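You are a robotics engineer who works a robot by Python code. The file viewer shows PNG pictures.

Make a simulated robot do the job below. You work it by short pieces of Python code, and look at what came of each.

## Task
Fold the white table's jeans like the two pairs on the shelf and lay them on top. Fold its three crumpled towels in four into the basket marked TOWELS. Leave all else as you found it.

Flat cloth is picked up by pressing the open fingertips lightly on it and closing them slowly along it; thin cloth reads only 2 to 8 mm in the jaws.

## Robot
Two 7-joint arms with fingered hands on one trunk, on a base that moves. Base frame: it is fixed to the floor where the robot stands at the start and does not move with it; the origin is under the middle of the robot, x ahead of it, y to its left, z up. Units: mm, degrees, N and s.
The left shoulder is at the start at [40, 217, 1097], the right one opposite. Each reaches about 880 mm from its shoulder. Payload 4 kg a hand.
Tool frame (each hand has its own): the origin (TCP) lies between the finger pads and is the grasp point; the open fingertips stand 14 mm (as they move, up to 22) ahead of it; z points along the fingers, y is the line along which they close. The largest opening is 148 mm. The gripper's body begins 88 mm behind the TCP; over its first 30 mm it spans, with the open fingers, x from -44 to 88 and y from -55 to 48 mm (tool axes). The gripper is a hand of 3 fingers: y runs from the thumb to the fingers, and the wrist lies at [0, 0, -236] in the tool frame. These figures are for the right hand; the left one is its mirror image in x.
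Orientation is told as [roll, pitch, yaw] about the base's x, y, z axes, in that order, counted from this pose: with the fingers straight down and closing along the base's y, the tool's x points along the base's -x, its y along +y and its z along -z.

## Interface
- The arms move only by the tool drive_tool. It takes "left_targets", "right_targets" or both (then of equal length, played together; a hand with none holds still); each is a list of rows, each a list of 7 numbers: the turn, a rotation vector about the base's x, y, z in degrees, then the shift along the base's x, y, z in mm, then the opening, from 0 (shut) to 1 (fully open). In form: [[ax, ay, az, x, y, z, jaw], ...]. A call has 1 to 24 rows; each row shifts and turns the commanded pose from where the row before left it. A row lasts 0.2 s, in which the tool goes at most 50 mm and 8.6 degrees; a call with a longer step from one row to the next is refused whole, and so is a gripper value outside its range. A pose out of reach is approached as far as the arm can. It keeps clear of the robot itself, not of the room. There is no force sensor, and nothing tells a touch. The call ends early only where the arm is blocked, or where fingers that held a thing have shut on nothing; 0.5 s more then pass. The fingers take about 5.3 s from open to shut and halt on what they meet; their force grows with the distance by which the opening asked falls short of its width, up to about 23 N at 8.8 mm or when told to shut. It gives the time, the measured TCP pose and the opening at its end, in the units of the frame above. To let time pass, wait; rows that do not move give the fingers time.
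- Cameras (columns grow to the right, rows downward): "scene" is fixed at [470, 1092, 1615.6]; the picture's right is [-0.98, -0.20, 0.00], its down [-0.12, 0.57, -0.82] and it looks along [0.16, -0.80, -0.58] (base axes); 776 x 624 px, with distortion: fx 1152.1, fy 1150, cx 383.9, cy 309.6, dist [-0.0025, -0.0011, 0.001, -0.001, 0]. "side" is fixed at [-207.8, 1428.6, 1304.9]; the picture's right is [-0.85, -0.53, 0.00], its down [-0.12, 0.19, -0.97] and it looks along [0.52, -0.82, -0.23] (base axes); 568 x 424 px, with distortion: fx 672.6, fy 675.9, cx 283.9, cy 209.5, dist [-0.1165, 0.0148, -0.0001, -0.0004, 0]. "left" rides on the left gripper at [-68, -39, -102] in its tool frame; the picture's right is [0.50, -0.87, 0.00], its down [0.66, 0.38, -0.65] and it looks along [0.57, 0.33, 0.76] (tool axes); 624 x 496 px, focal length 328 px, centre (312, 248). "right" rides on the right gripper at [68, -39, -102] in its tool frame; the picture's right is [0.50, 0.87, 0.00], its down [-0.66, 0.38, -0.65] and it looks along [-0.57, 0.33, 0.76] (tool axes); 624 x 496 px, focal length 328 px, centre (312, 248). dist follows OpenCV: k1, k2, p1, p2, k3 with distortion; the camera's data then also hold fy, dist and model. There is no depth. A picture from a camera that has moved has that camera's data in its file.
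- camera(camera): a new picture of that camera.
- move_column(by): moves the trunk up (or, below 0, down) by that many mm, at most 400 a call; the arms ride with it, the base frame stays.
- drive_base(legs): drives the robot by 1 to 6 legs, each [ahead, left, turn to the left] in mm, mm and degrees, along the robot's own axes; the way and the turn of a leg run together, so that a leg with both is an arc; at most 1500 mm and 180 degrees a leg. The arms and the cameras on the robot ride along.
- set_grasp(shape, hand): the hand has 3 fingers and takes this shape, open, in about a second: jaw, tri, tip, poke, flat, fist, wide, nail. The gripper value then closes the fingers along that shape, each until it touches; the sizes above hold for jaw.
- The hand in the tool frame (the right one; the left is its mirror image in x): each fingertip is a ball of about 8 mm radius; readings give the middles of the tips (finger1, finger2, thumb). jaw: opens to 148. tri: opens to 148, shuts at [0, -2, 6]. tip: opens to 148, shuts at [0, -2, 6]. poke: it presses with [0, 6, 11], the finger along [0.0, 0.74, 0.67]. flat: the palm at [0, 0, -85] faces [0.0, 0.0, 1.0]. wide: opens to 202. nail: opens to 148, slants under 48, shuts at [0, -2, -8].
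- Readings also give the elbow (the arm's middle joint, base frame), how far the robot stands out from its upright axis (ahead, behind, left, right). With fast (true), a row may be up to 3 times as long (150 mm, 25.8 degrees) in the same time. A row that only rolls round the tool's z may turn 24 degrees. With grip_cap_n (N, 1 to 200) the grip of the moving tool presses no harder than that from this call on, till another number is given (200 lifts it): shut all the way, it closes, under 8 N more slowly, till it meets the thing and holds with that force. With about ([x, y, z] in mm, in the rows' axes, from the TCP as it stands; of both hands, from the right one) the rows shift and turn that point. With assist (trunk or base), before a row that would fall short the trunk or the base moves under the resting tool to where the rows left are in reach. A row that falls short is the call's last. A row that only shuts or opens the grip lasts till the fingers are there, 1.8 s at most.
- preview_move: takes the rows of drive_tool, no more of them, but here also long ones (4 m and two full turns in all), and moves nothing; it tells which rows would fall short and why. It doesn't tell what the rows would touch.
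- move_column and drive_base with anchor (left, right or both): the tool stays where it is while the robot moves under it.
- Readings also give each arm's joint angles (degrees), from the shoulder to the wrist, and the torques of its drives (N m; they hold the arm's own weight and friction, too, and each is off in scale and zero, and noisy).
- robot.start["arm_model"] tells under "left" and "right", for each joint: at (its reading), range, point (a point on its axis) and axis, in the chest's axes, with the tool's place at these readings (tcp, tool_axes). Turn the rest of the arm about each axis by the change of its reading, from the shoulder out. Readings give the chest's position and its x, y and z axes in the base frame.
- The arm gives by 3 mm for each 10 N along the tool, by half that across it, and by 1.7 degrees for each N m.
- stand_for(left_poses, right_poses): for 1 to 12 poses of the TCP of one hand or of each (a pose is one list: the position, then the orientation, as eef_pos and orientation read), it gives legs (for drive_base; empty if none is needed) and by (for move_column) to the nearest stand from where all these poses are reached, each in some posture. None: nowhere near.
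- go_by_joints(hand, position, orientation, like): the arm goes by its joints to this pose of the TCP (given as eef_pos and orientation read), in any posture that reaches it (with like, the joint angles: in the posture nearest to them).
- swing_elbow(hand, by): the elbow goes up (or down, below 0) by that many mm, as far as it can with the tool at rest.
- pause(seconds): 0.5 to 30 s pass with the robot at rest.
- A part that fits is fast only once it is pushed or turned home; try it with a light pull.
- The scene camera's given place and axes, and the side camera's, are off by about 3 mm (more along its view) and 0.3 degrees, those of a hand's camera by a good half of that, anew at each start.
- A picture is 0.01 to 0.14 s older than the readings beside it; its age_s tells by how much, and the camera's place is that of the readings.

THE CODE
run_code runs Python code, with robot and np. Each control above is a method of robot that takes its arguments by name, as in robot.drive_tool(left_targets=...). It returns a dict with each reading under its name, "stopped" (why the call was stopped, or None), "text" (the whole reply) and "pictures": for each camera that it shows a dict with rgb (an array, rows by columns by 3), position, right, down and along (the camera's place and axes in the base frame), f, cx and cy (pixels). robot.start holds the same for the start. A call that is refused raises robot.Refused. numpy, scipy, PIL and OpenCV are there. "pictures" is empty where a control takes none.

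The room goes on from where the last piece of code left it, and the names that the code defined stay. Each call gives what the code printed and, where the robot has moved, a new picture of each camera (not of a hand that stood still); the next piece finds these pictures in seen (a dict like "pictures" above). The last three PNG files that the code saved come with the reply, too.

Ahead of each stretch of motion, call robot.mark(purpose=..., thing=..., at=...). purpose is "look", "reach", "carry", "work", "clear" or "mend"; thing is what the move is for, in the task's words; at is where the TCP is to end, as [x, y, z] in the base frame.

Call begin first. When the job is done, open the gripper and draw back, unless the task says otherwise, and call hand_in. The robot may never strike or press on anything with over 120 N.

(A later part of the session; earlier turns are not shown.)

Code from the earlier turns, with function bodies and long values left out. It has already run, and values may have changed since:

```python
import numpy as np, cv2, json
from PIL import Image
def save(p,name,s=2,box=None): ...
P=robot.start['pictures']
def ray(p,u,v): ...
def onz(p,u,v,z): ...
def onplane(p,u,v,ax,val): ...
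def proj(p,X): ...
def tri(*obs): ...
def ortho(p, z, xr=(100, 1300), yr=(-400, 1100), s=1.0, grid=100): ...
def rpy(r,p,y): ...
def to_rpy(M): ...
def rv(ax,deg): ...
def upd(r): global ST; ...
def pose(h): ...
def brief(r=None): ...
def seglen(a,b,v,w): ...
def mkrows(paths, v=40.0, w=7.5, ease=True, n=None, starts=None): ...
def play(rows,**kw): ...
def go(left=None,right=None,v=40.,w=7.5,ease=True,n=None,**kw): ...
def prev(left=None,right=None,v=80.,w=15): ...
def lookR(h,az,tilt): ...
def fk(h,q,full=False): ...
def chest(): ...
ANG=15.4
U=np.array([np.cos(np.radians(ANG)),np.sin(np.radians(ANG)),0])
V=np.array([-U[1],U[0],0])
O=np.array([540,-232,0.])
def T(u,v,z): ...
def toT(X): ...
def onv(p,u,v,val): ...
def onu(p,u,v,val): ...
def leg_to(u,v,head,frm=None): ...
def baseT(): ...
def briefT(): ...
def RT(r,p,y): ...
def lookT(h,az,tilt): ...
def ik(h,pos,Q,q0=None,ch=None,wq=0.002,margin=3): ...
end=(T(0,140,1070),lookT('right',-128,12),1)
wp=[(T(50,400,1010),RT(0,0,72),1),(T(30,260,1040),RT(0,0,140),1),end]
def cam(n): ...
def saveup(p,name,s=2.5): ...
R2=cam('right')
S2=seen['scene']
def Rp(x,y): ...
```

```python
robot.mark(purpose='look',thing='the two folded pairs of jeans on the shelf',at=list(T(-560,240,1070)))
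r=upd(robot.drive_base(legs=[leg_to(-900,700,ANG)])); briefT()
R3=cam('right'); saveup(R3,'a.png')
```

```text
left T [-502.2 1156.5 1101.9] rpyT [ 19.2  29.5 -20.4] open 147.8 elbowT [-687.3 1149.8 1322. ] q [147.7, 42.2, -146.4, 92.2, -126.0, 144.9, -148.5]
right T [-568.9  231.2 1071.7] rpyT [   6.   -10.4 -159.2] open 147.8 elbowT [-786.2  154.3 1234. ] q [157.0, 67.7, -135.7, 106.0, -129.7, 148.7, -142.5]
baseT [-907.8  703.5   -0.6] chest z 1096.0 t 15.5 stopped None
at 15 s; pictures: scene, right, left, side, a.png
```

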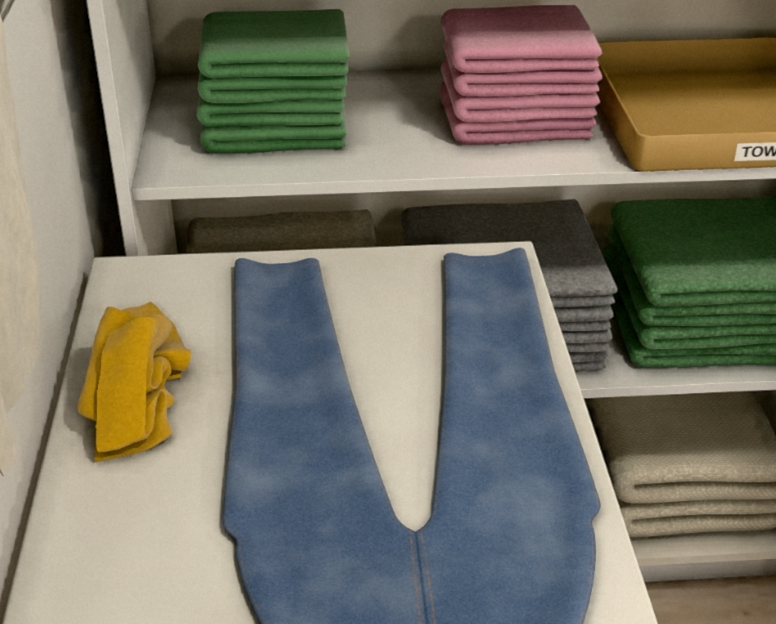

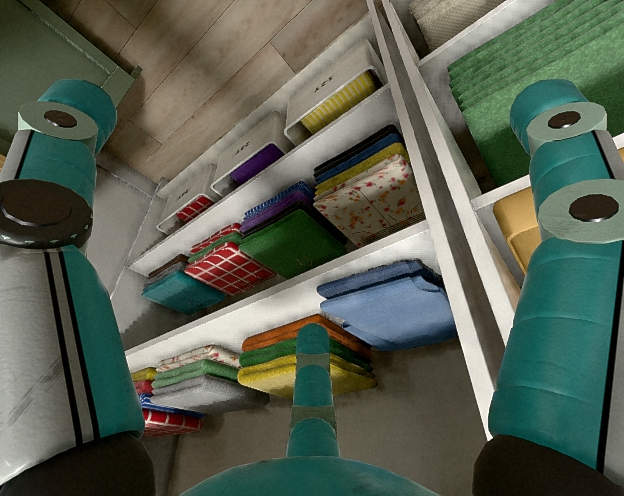

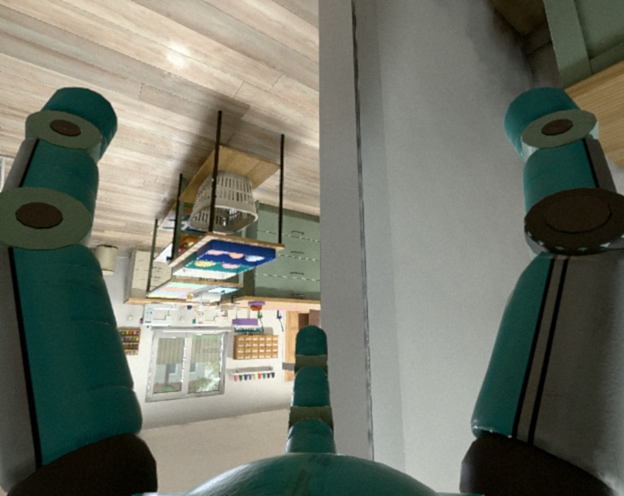

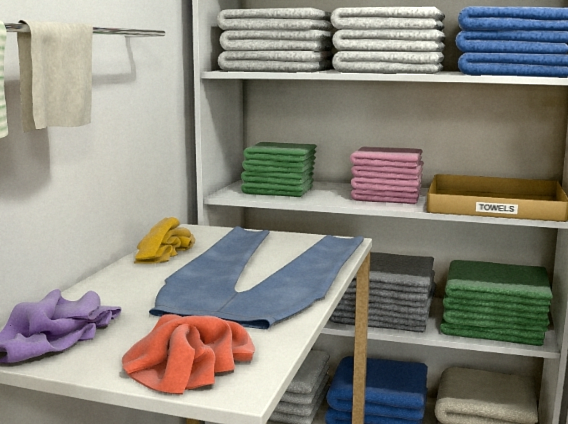

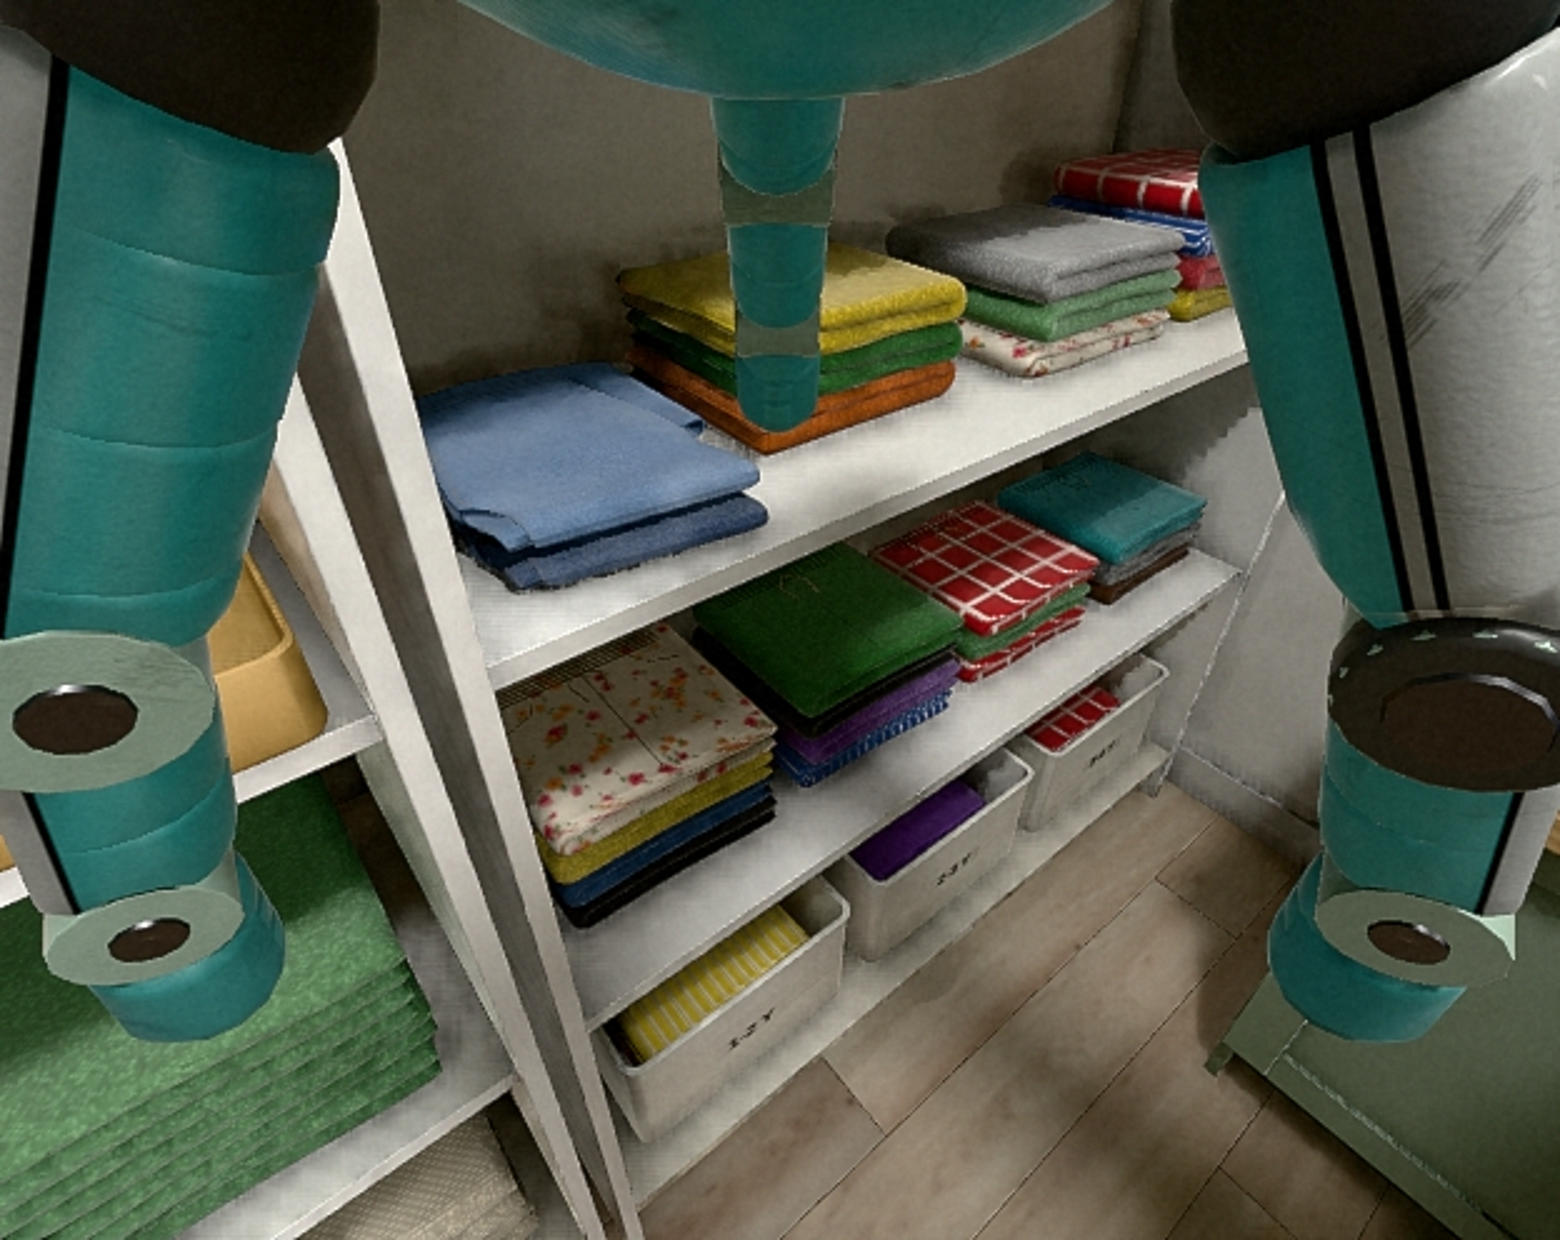

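```python
S3=seen['scene'];D3=seen['side']
def avg(n,k=6):
    ps=[cam(n) for _ in range(k)]; p=dict(ps[-1]); p['rgb']=np.mean([q['rgb'].astype(float) for q in ps],0).round().astype(np.uint8); return p
R3=avg('right',4)
im=Image.fromarray(R3['rgb']).rotate(180).crop((150,125,330,265)).resize((1620,1260),Image.LANCZOS)
im=Image.fromarray((255*(np.array(im)/255.)**0.7).astype(np.uint8)); im.save('a.png')
def orthoT(p,z,ur=(-50,650),vr=(-50,1050),s=1.2,grid=50,gamma=1.0,lab=100):
    us=ur[1]-np.arange(int((ur[1]-ur[0])*s))/s; vs=vr[1]-np.arange(int((vr[1]-vr[0])*s))/s
    A,B=np.meshgrid(us,vs,indexing='ij')
    X=O+A.reshape(-1,1)*U+B.reshape(-1,1)*V+np.array([0,0,z])
    uv=proj(p,X).reshape(*A.shape,2).astype(np.float32)
    im=cv2.remap(p['rgb'],uv[...,0],uv[...,1],cv2.INTER_CUBIC)
    if gamma!=1: im=(255*(im/255.)**gamma).astype(np.uint8)
    im=np.ascontiguousarray(im)
    if grid:
        for a in range(int(np.ceil(ur[0]/grid))*grid,int(ur[1])+1,grid):
            for b in range(int(np.ceil(vr[0]/grid))*grid,int(vr[1])+1,grid):
                cv2.drawMarker(im,(int(round((vr[1]-b)*s)),int(round((ur[1]-a)*s))),(255,0,0) if (a%100 or b%100) else (0,255,0),cv2.MARKER_CROSS,7,1)
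            if a%lab==0: cv2.putText(im,str(a),(2,int((ur[1]-a)*s)+4),0,0.5,(255,0,255),1)
        for b in range(int(np.ceil(vr[0]/grid))*grid,int(vr[1])+1,grid):
            if b%lab==0: cv2.putText(im,str(b),(int((vr[1]-b)*s)-14,14),0,0.5,(255,0,255),1)
    return im
print('board2 front',toT(onv(R3,*Rp(487,668),-45)),toT(onv(R3,*Rp(1245,345),-45)),toT(onv(R3,*Rp(487,668),-55)),toT(onv(R3,*Rp(1245,345),-55)))
print('board1 front',toT(onv(R3,*Rp(372,718),-55)),toT(onz(R3,*Rp(372,718),866)))
print('floor',toT(onz(R3,*Rp(1150,795),0)),toT(onz(R3,*Rp(1212,1072),0)))
print('cam',toT(R3['position']))
Image.fromarray(orthoT(R3,900,(-1000,-500),(-450,0),2.5,gamma=.7)).save('b.png')
```

```text
board2 front [-593.   -45.   872.8] [-1394.2   -45.    875. ] [-595.4  -55.   864.8] [-1419.4   -55.    867.1]
board1 front [-534.6  -55.   864. ] [-534.4  -52.5  866. ]
floor [-1657.5   -46.3     0. ] [-1285.8   273.8     0. ]
cam [-507.3  307.2 1154.7]
at 15 s; pictures: a.png, b.png
```

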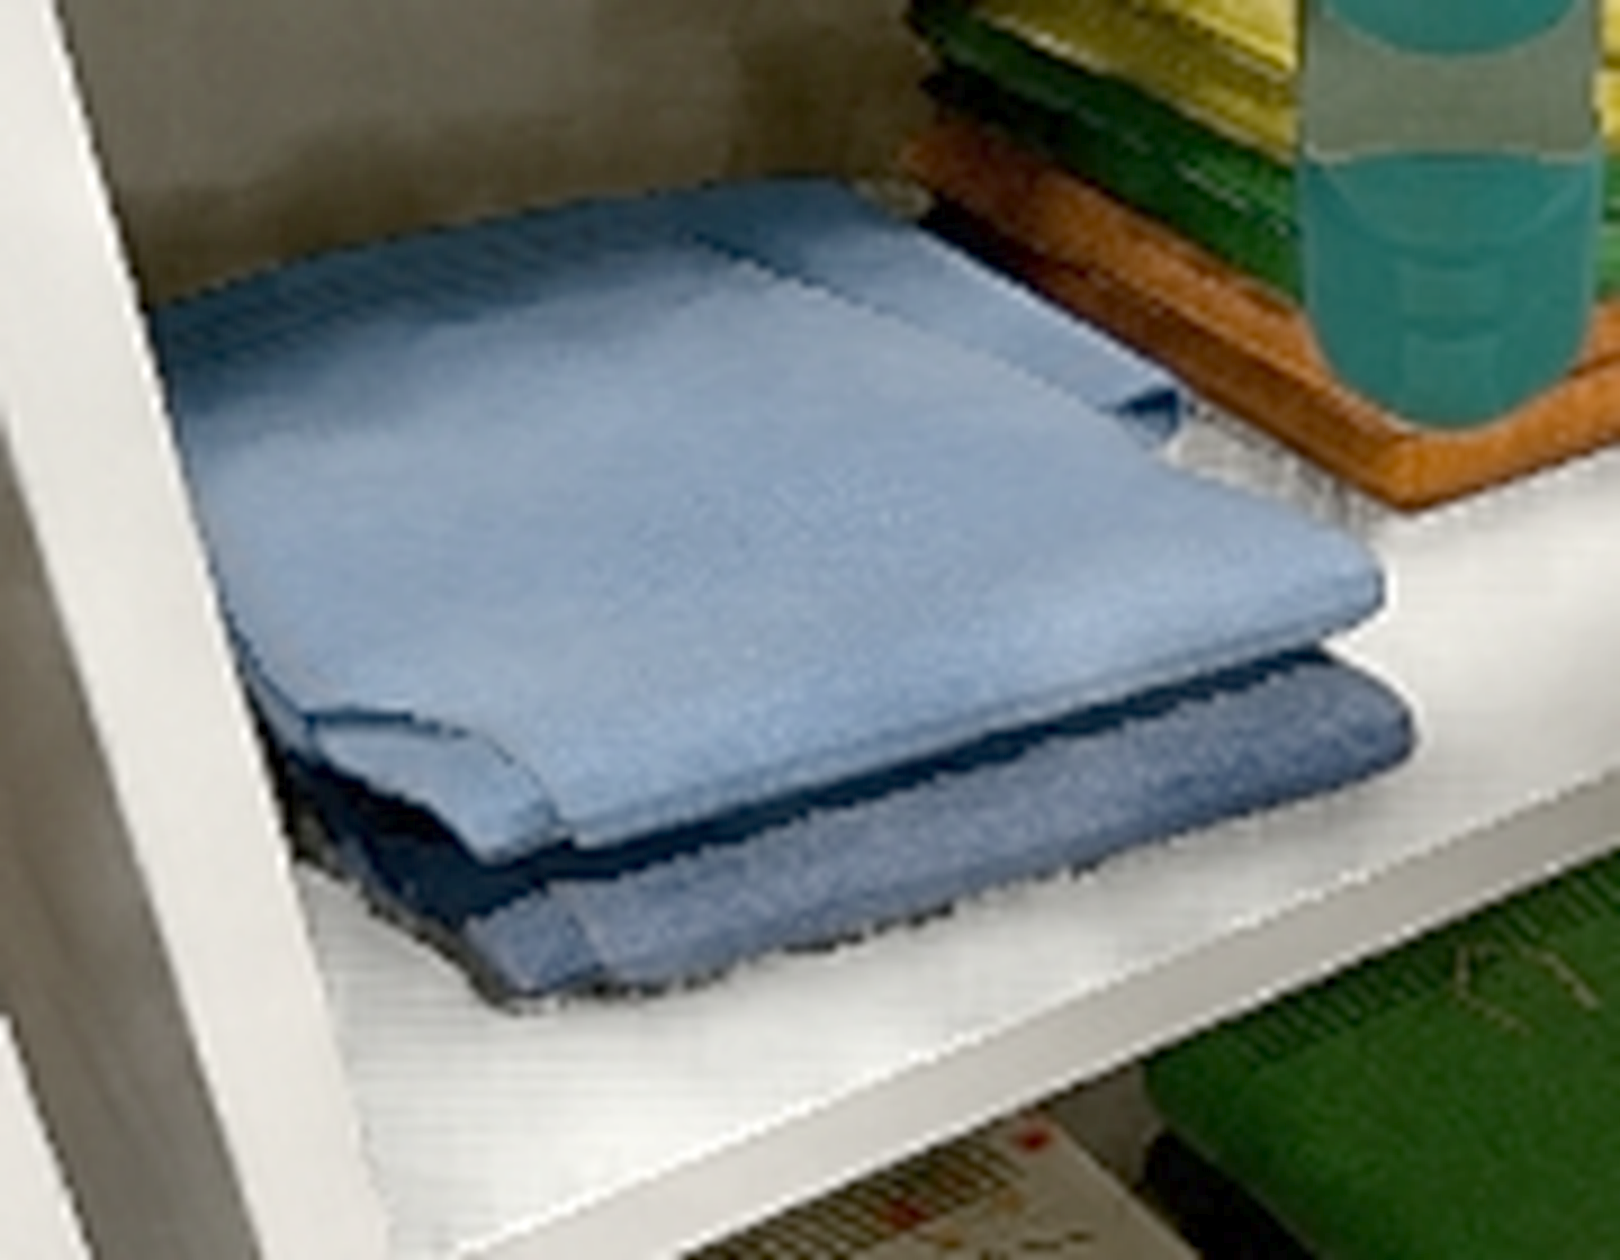

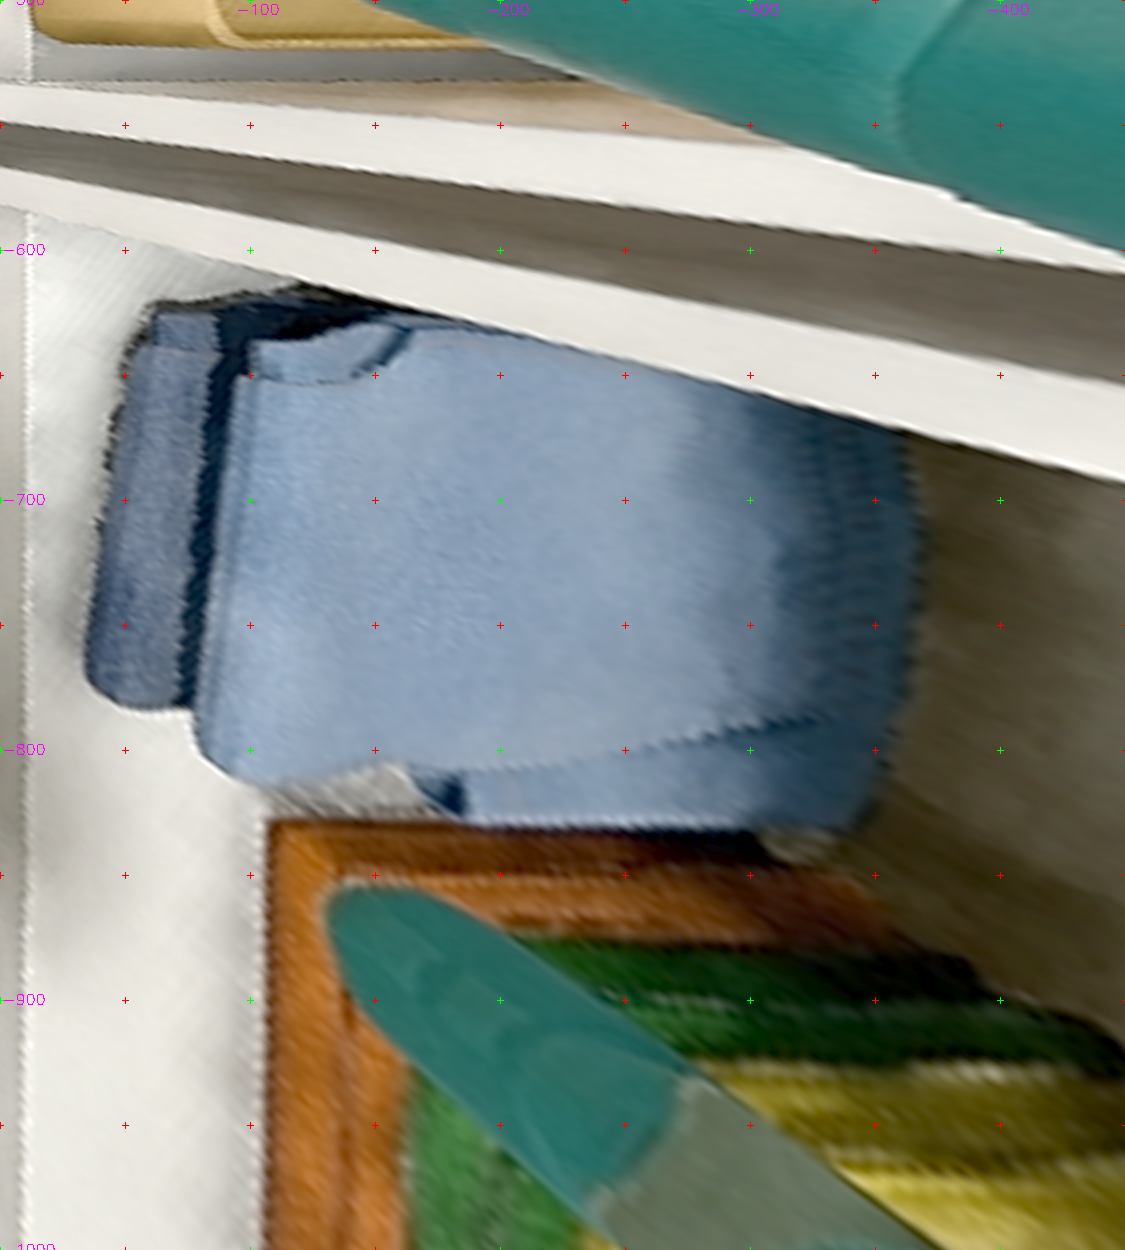

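```python
S3=avg('scene',3);D3=avg('side',3)
a=orthoT(S3,806,(-50,650),(-50,1050),1.4); b=orthoT(D3,806,(-50,650),(-50,1050),1.4)
Image.fromarray(a).save('a.png');Image.fromarray(b).save('b.png')
Image.fromarray(orthoT(seen['right'] if False else P['left'],806,(-50,650),(-50,1050),1.4)).save('c.png')
```

```text
at 15 s; pictures: a.png, b.png, c.png
```

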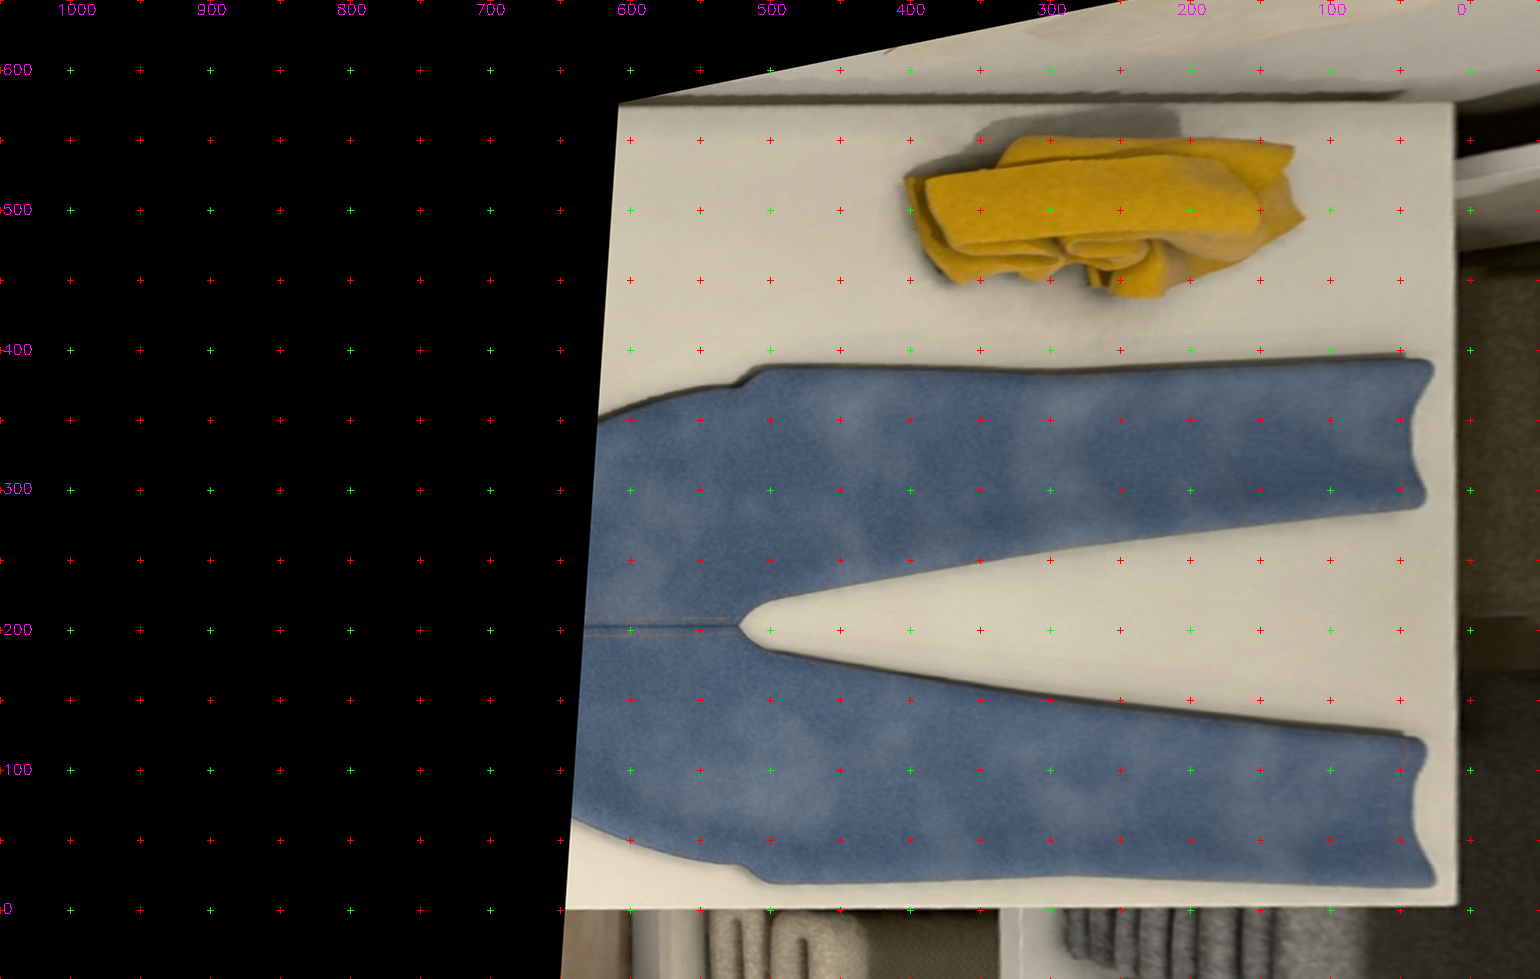

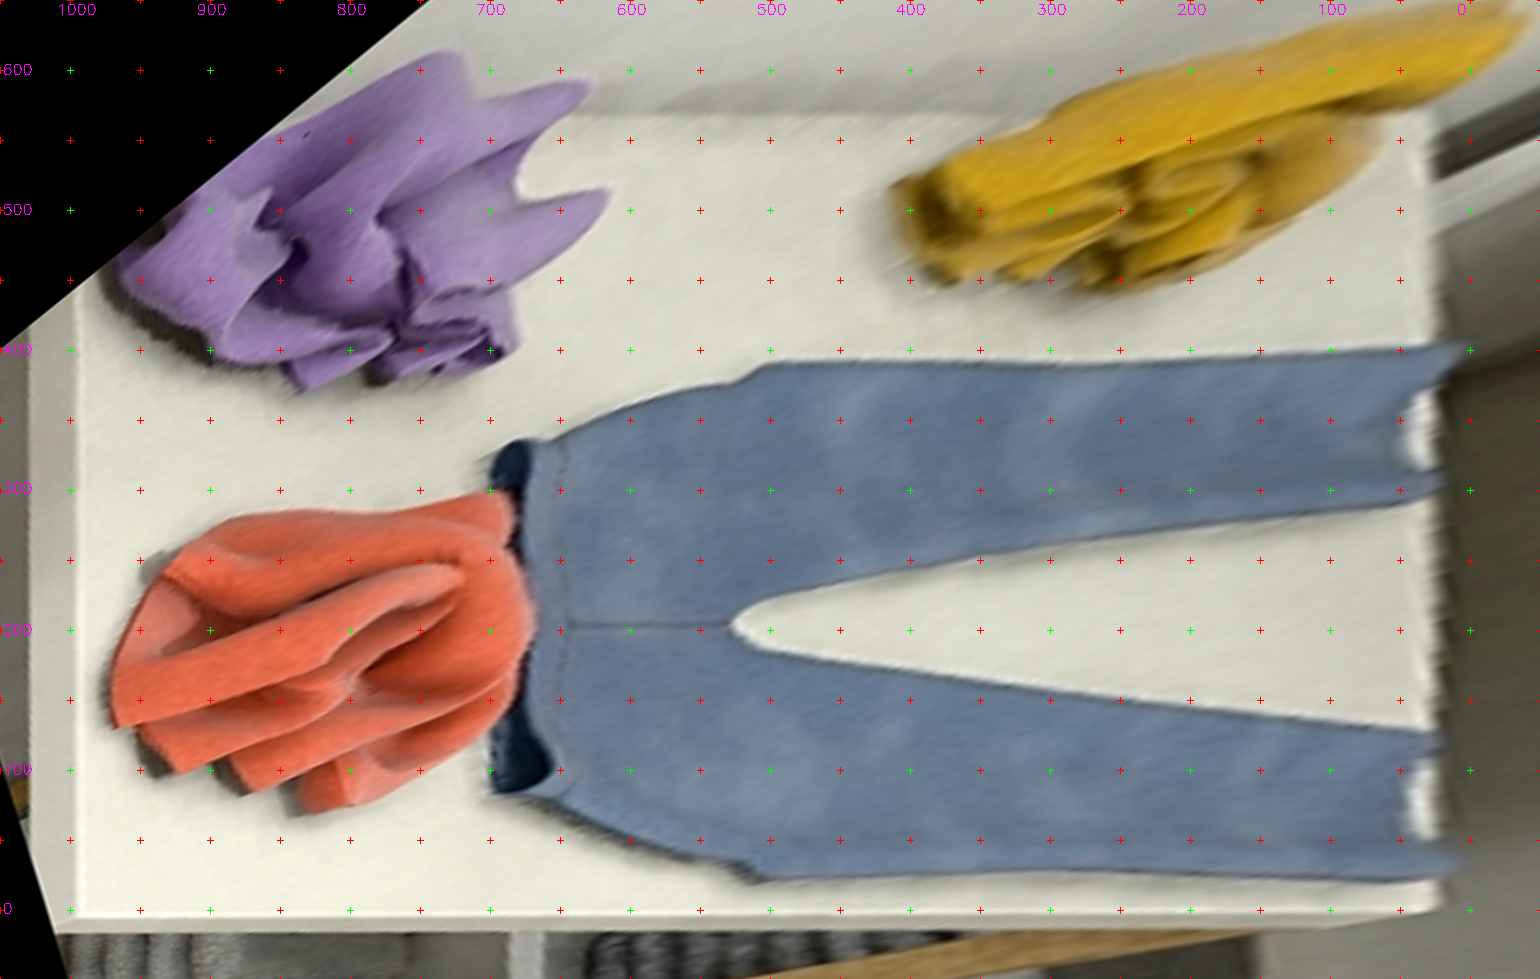

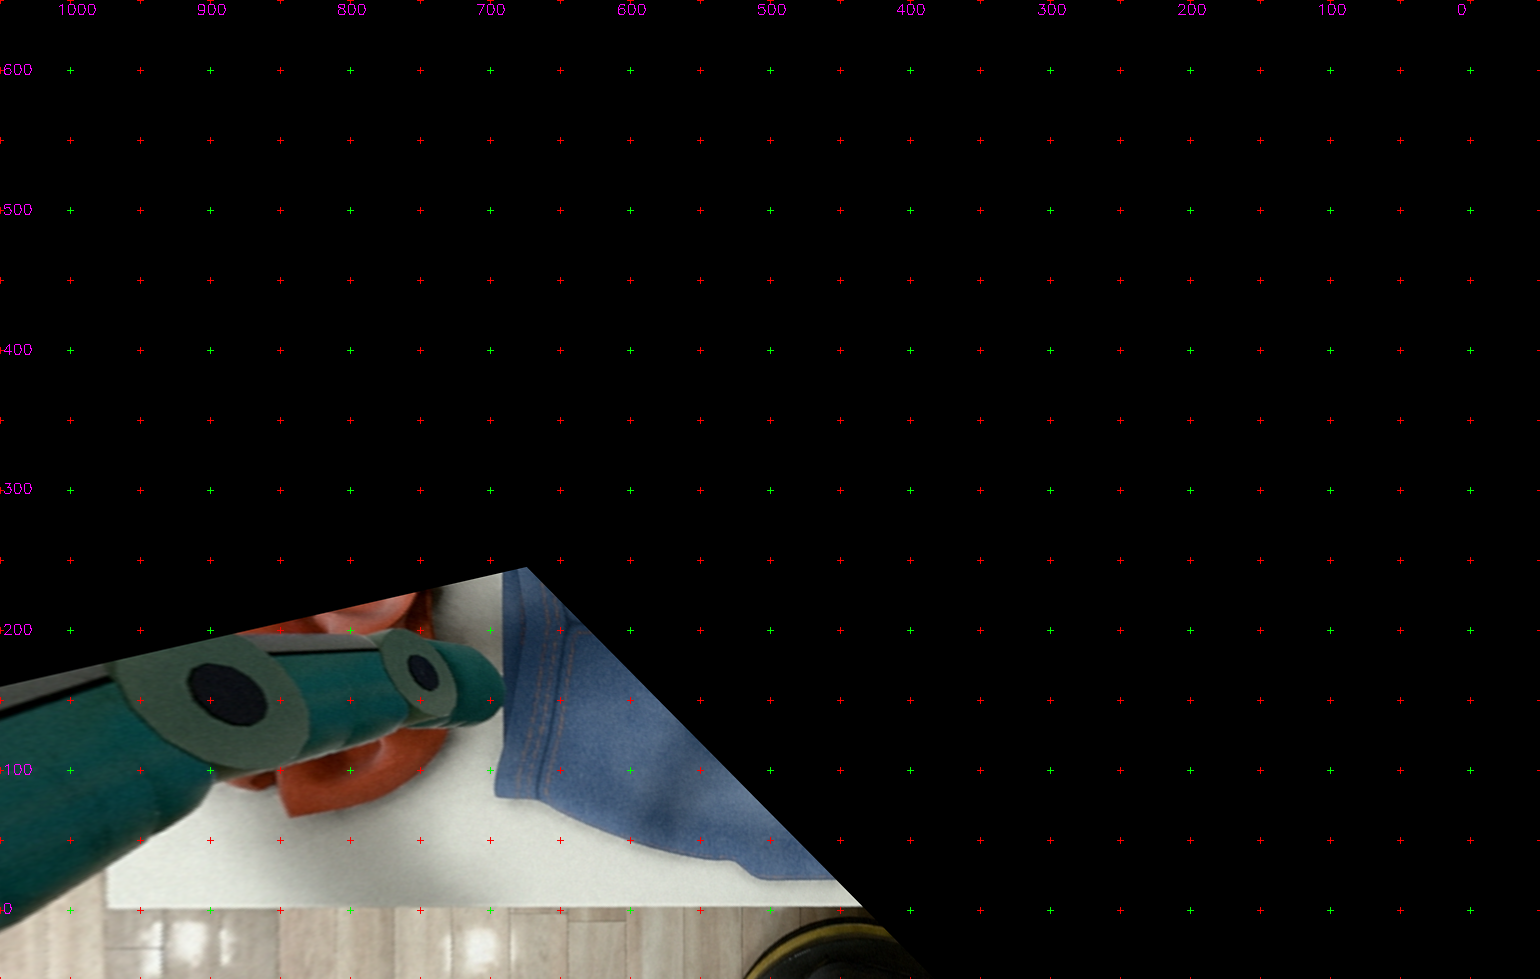

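```python
for end in [(T(-700,20,1020),lookT('right',-100,15),1),(T(-720,-10,1030),lookT('right',-95,10),1),(T(-750,-20,1020),lookT('right',-90,15),1),(T(-800,-30,1020),lookT('right',-80,15),1)]:
    q,e,el=ik('right',end[0],end[1]); print(q,round(e,2),el, 'cam',toT(end[0]+end[1]@np.array([68,-39,-102])))
    prev(right=[end])
```

```text
[ 153.2   84.1 -144.   101.7 -154.9  138.7 -169. ] 34.16 [-823.4  121.7 1134.5] cam [-682.3  120.6 1098.2]
right hand would fall short: row 2, 3, 4 (row 2: joint 1, 3 at its end (1 is at the shoulder); short by 64.0 mm and 8.0 degrees; another posture of the arm reaches the last pose; with assist the robot looks for a place from which the rows are in reach)
right fingertips at the last pose, as now bent (base frame): [[-73.0, -354.0, 1003.0], [-132.0, -479.0, 1035.0], [-214.0, -368.0, 1004.0]]
[ 152.7   84.7 -144.    97.1 -151.2  132.6 -169. ] 42.97 [-824.8  121.2 1130.7] cam [-711.8   84.6 1116.8]
right hand would fall short: row 1, 2, 3, 4 (row 1: joint 1, 3 at its end (1 is at the shoulder); short by 14.0 mm and 2.0 degrees; another posture of the arm reaches the last pose; with assist the robot looks for a place from which the rows are in reach)
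right fingertips at the last pose, as now bent (base frame): [[-88.0, -381.0, 1017.0], [-136.0, -513.0, 1038.0], [-228.0, -407.0, 1017.0]]
[ 146.6   87.1 -144.   100.7 -158.4  130.8 -169. ] 48.03 [-829.6  119.4 1113.1] cam [-750.    82.1 1098.2]
right hand would fall short: row 1, 2, 3, 4 (row 1: joint 1, 3 at its end (1 is at the shoulder); short by 24.0 mm and 3.0 degrees; another posture of the arm reaches the last pose; with assist the robot looks for a place from which the rows are in reach)
right fingertips at the last pose, as now bent (base frame): [[-119.0, -395.0, 1003.0], [-155.0, -528.0, 1035.0], [-256.0, -433.0, 1004.0]]
[ 139.4   89.7 -144.   105.4 -161.   127.4 -169. ] 59.5 [-838.6  118.2 1095.3] cam [-817.8   70.6 1098.2]
right hand would fall short: row 1, 2, 3, 4, 5 (row 1: joint 1, 3 at its end (1 is at the shoulder); short by 23.0 mm and 3.0 degrees; another posture of the arm reaches the last pose; with assist the robot looks for a place from which the rows are in reach)
right fingertips at the last pose, as now bent (base frame): [[-175.0, -408.0, 1004.0], [-188.0, -546.0, 1035.0], [-303.0, -470.0, 1004.0]]
at 15 s; pictures: scene, side
```

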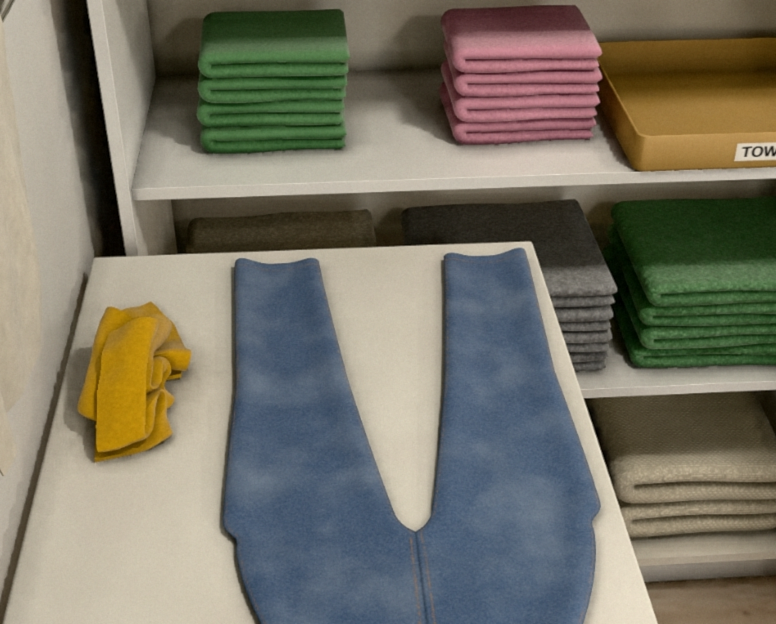

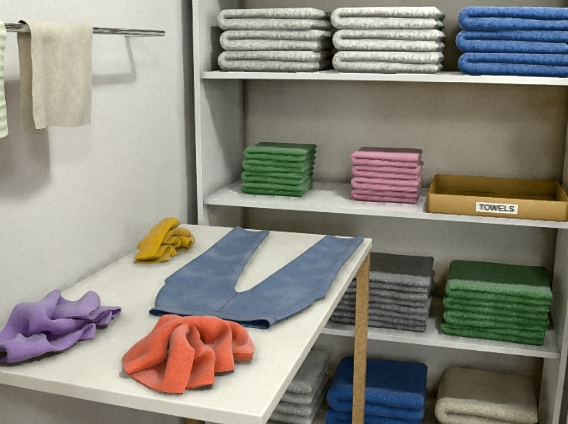

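```python
robot.mark(purpose='look',thing='the two folded pairs of jeans on the shelf',at=list(T(-750,60,1070)))
r=upd(robot.drive_base(legs=[leg_to(-930,630,ANG-20)]))
p,Q=pose('right')
r=go(right=[(p+np.array([0,0,-20]),rv([0,0,1],24)@Q,1)]); briefT()
R4=avg('right',4); saveup(R4,'a.png'); print(toT(R4['position']))
```

```text
left T [-393.9  922.3 1101.8] rpyT [ 19.1  29.6 -40. ] open 147.8 elbowT [-571.8  978.  1322. ] q [147.7, 42.1, -146.5, 92.1, -126.0, 144.9, -148.6]
right T [-766.3   73.2 1050.8] rpyT [   5.9  -10.2 -154.8] open 147.8 elbowT [-1009.1    68.4  1214. ] q [156.9, 71.3, -134.6, 112.5, -130.5, 143.7, -159.0]
baseT [-926.2  630.4  -20.1] chest z 1095.5 t 18.8 stopped None
[-710.9  153.6 1134.2]
at 19 s; pictures: scene, right, left, side, a.png
```

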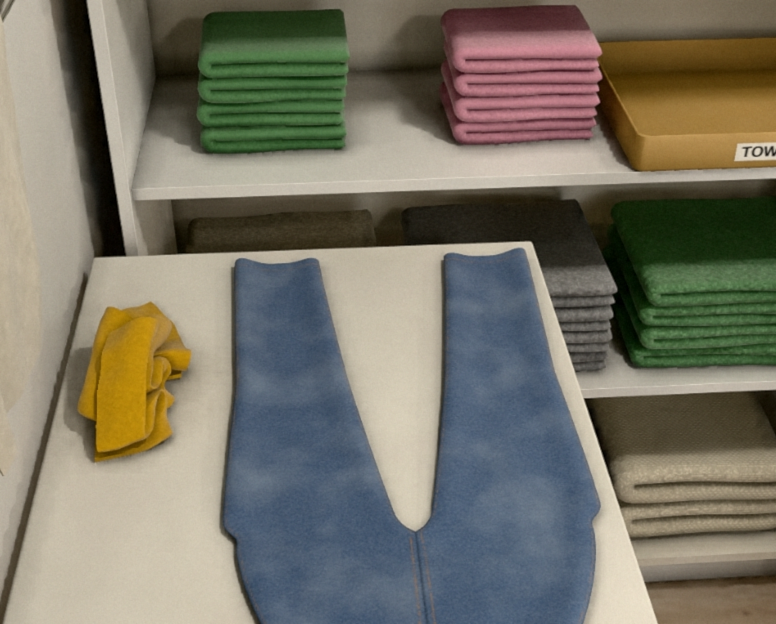

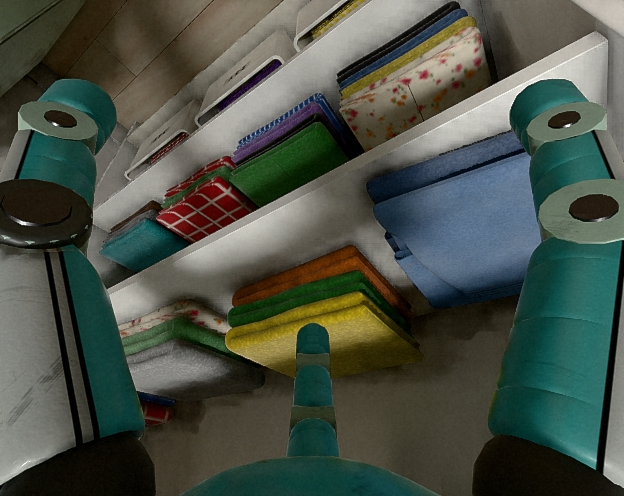

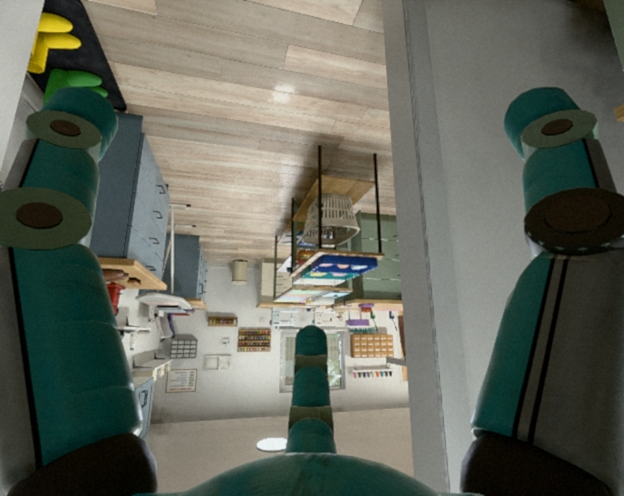

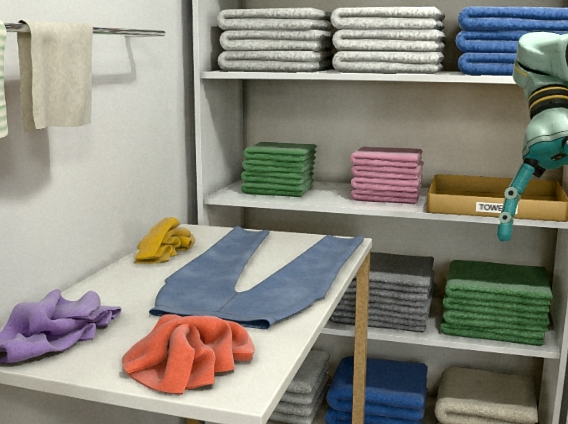

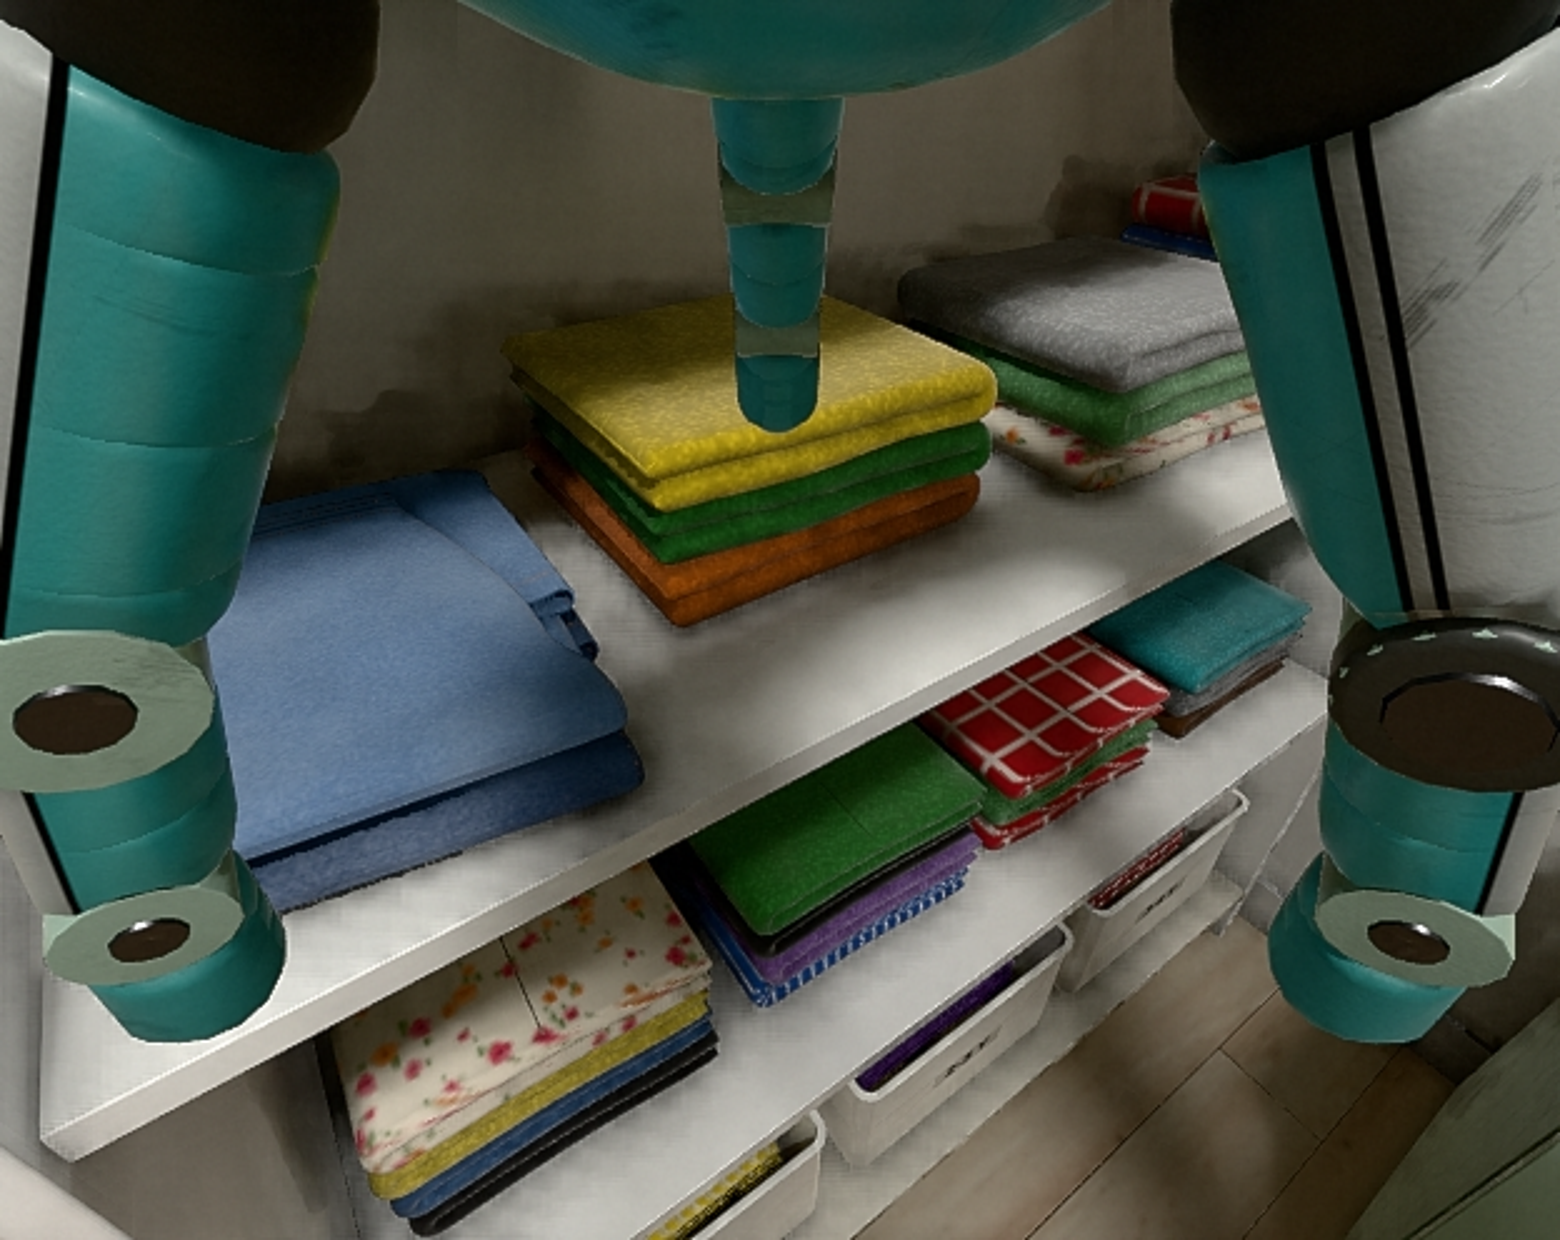

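```python
im=Image.fromarray(R4['rgb']).rotate(180).crop((80,175,280,375)).resize((1400,1400),Image.LANCZOS)
im=Image.fromarray((255*(np.array(im)/255.)**0.6).astype(np.uint8)); im.save('a.png')
def R3z(x,y): return Rp((150+x/9)*2.5,(125+y/9)*2.5)
def tt(*o):
    X,e=tri(*o); return toT(X),e
print('board corner',tt((R3,*Rp(487,668)),(R4,*Rp(42,1140))))
print('orange corner',tt((R3,*Rp(765,453)),(R4,*Rp(682,627))))
print('hem end',tt((R3,*R3z(1178,392)),(R4,*Rp(572,592))))
print('waist corner',tt((R3,*R3z(680,235)),(R4,*Rp(388,494))))
print('back right',tt((R3,*R3z(840,180)),(R4,*Rp(480,472))))
print('front right top',tt((R3,*R3z(1380,590)),(R4,*Rp(626,712))))
print('front right low',tt((R3,*R3z(1415,730)),(R4,*Rp(643,772))))
Image.fromarray(orthoT(R4,915,(-900,-550),(-400,0),3,gamma=.6)).save('b.png')
Image.fromarray(orthoT(R3,915,(-900,-550),(-400,0),3,gamma=.7)).save('c.png')
```

```text
board corner (array([-592.2,  -42.4,  875.1]), [0.2, 0.2])
orange corner (array([-853.8, -141.7,  881.4]), [0.1, 0.1])
hem end (array([-804.6, -150.2,  917.3]), [0.4, 0.4])
waist corner (array([-755.7, -262.8,  929.1]), [2.7, 2.7])
back right (array([-806.7, -285.6,  920. ]), [0.3, 0.3])
front right top (array([-793.2,  -71.6,  910.2]), [0.9, 0.9])
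front right low (array([-792.3,  -60.4,  887. ]), [0.7, 0.7])
at 19 s; pictures: a.png, b.png, c.png
```

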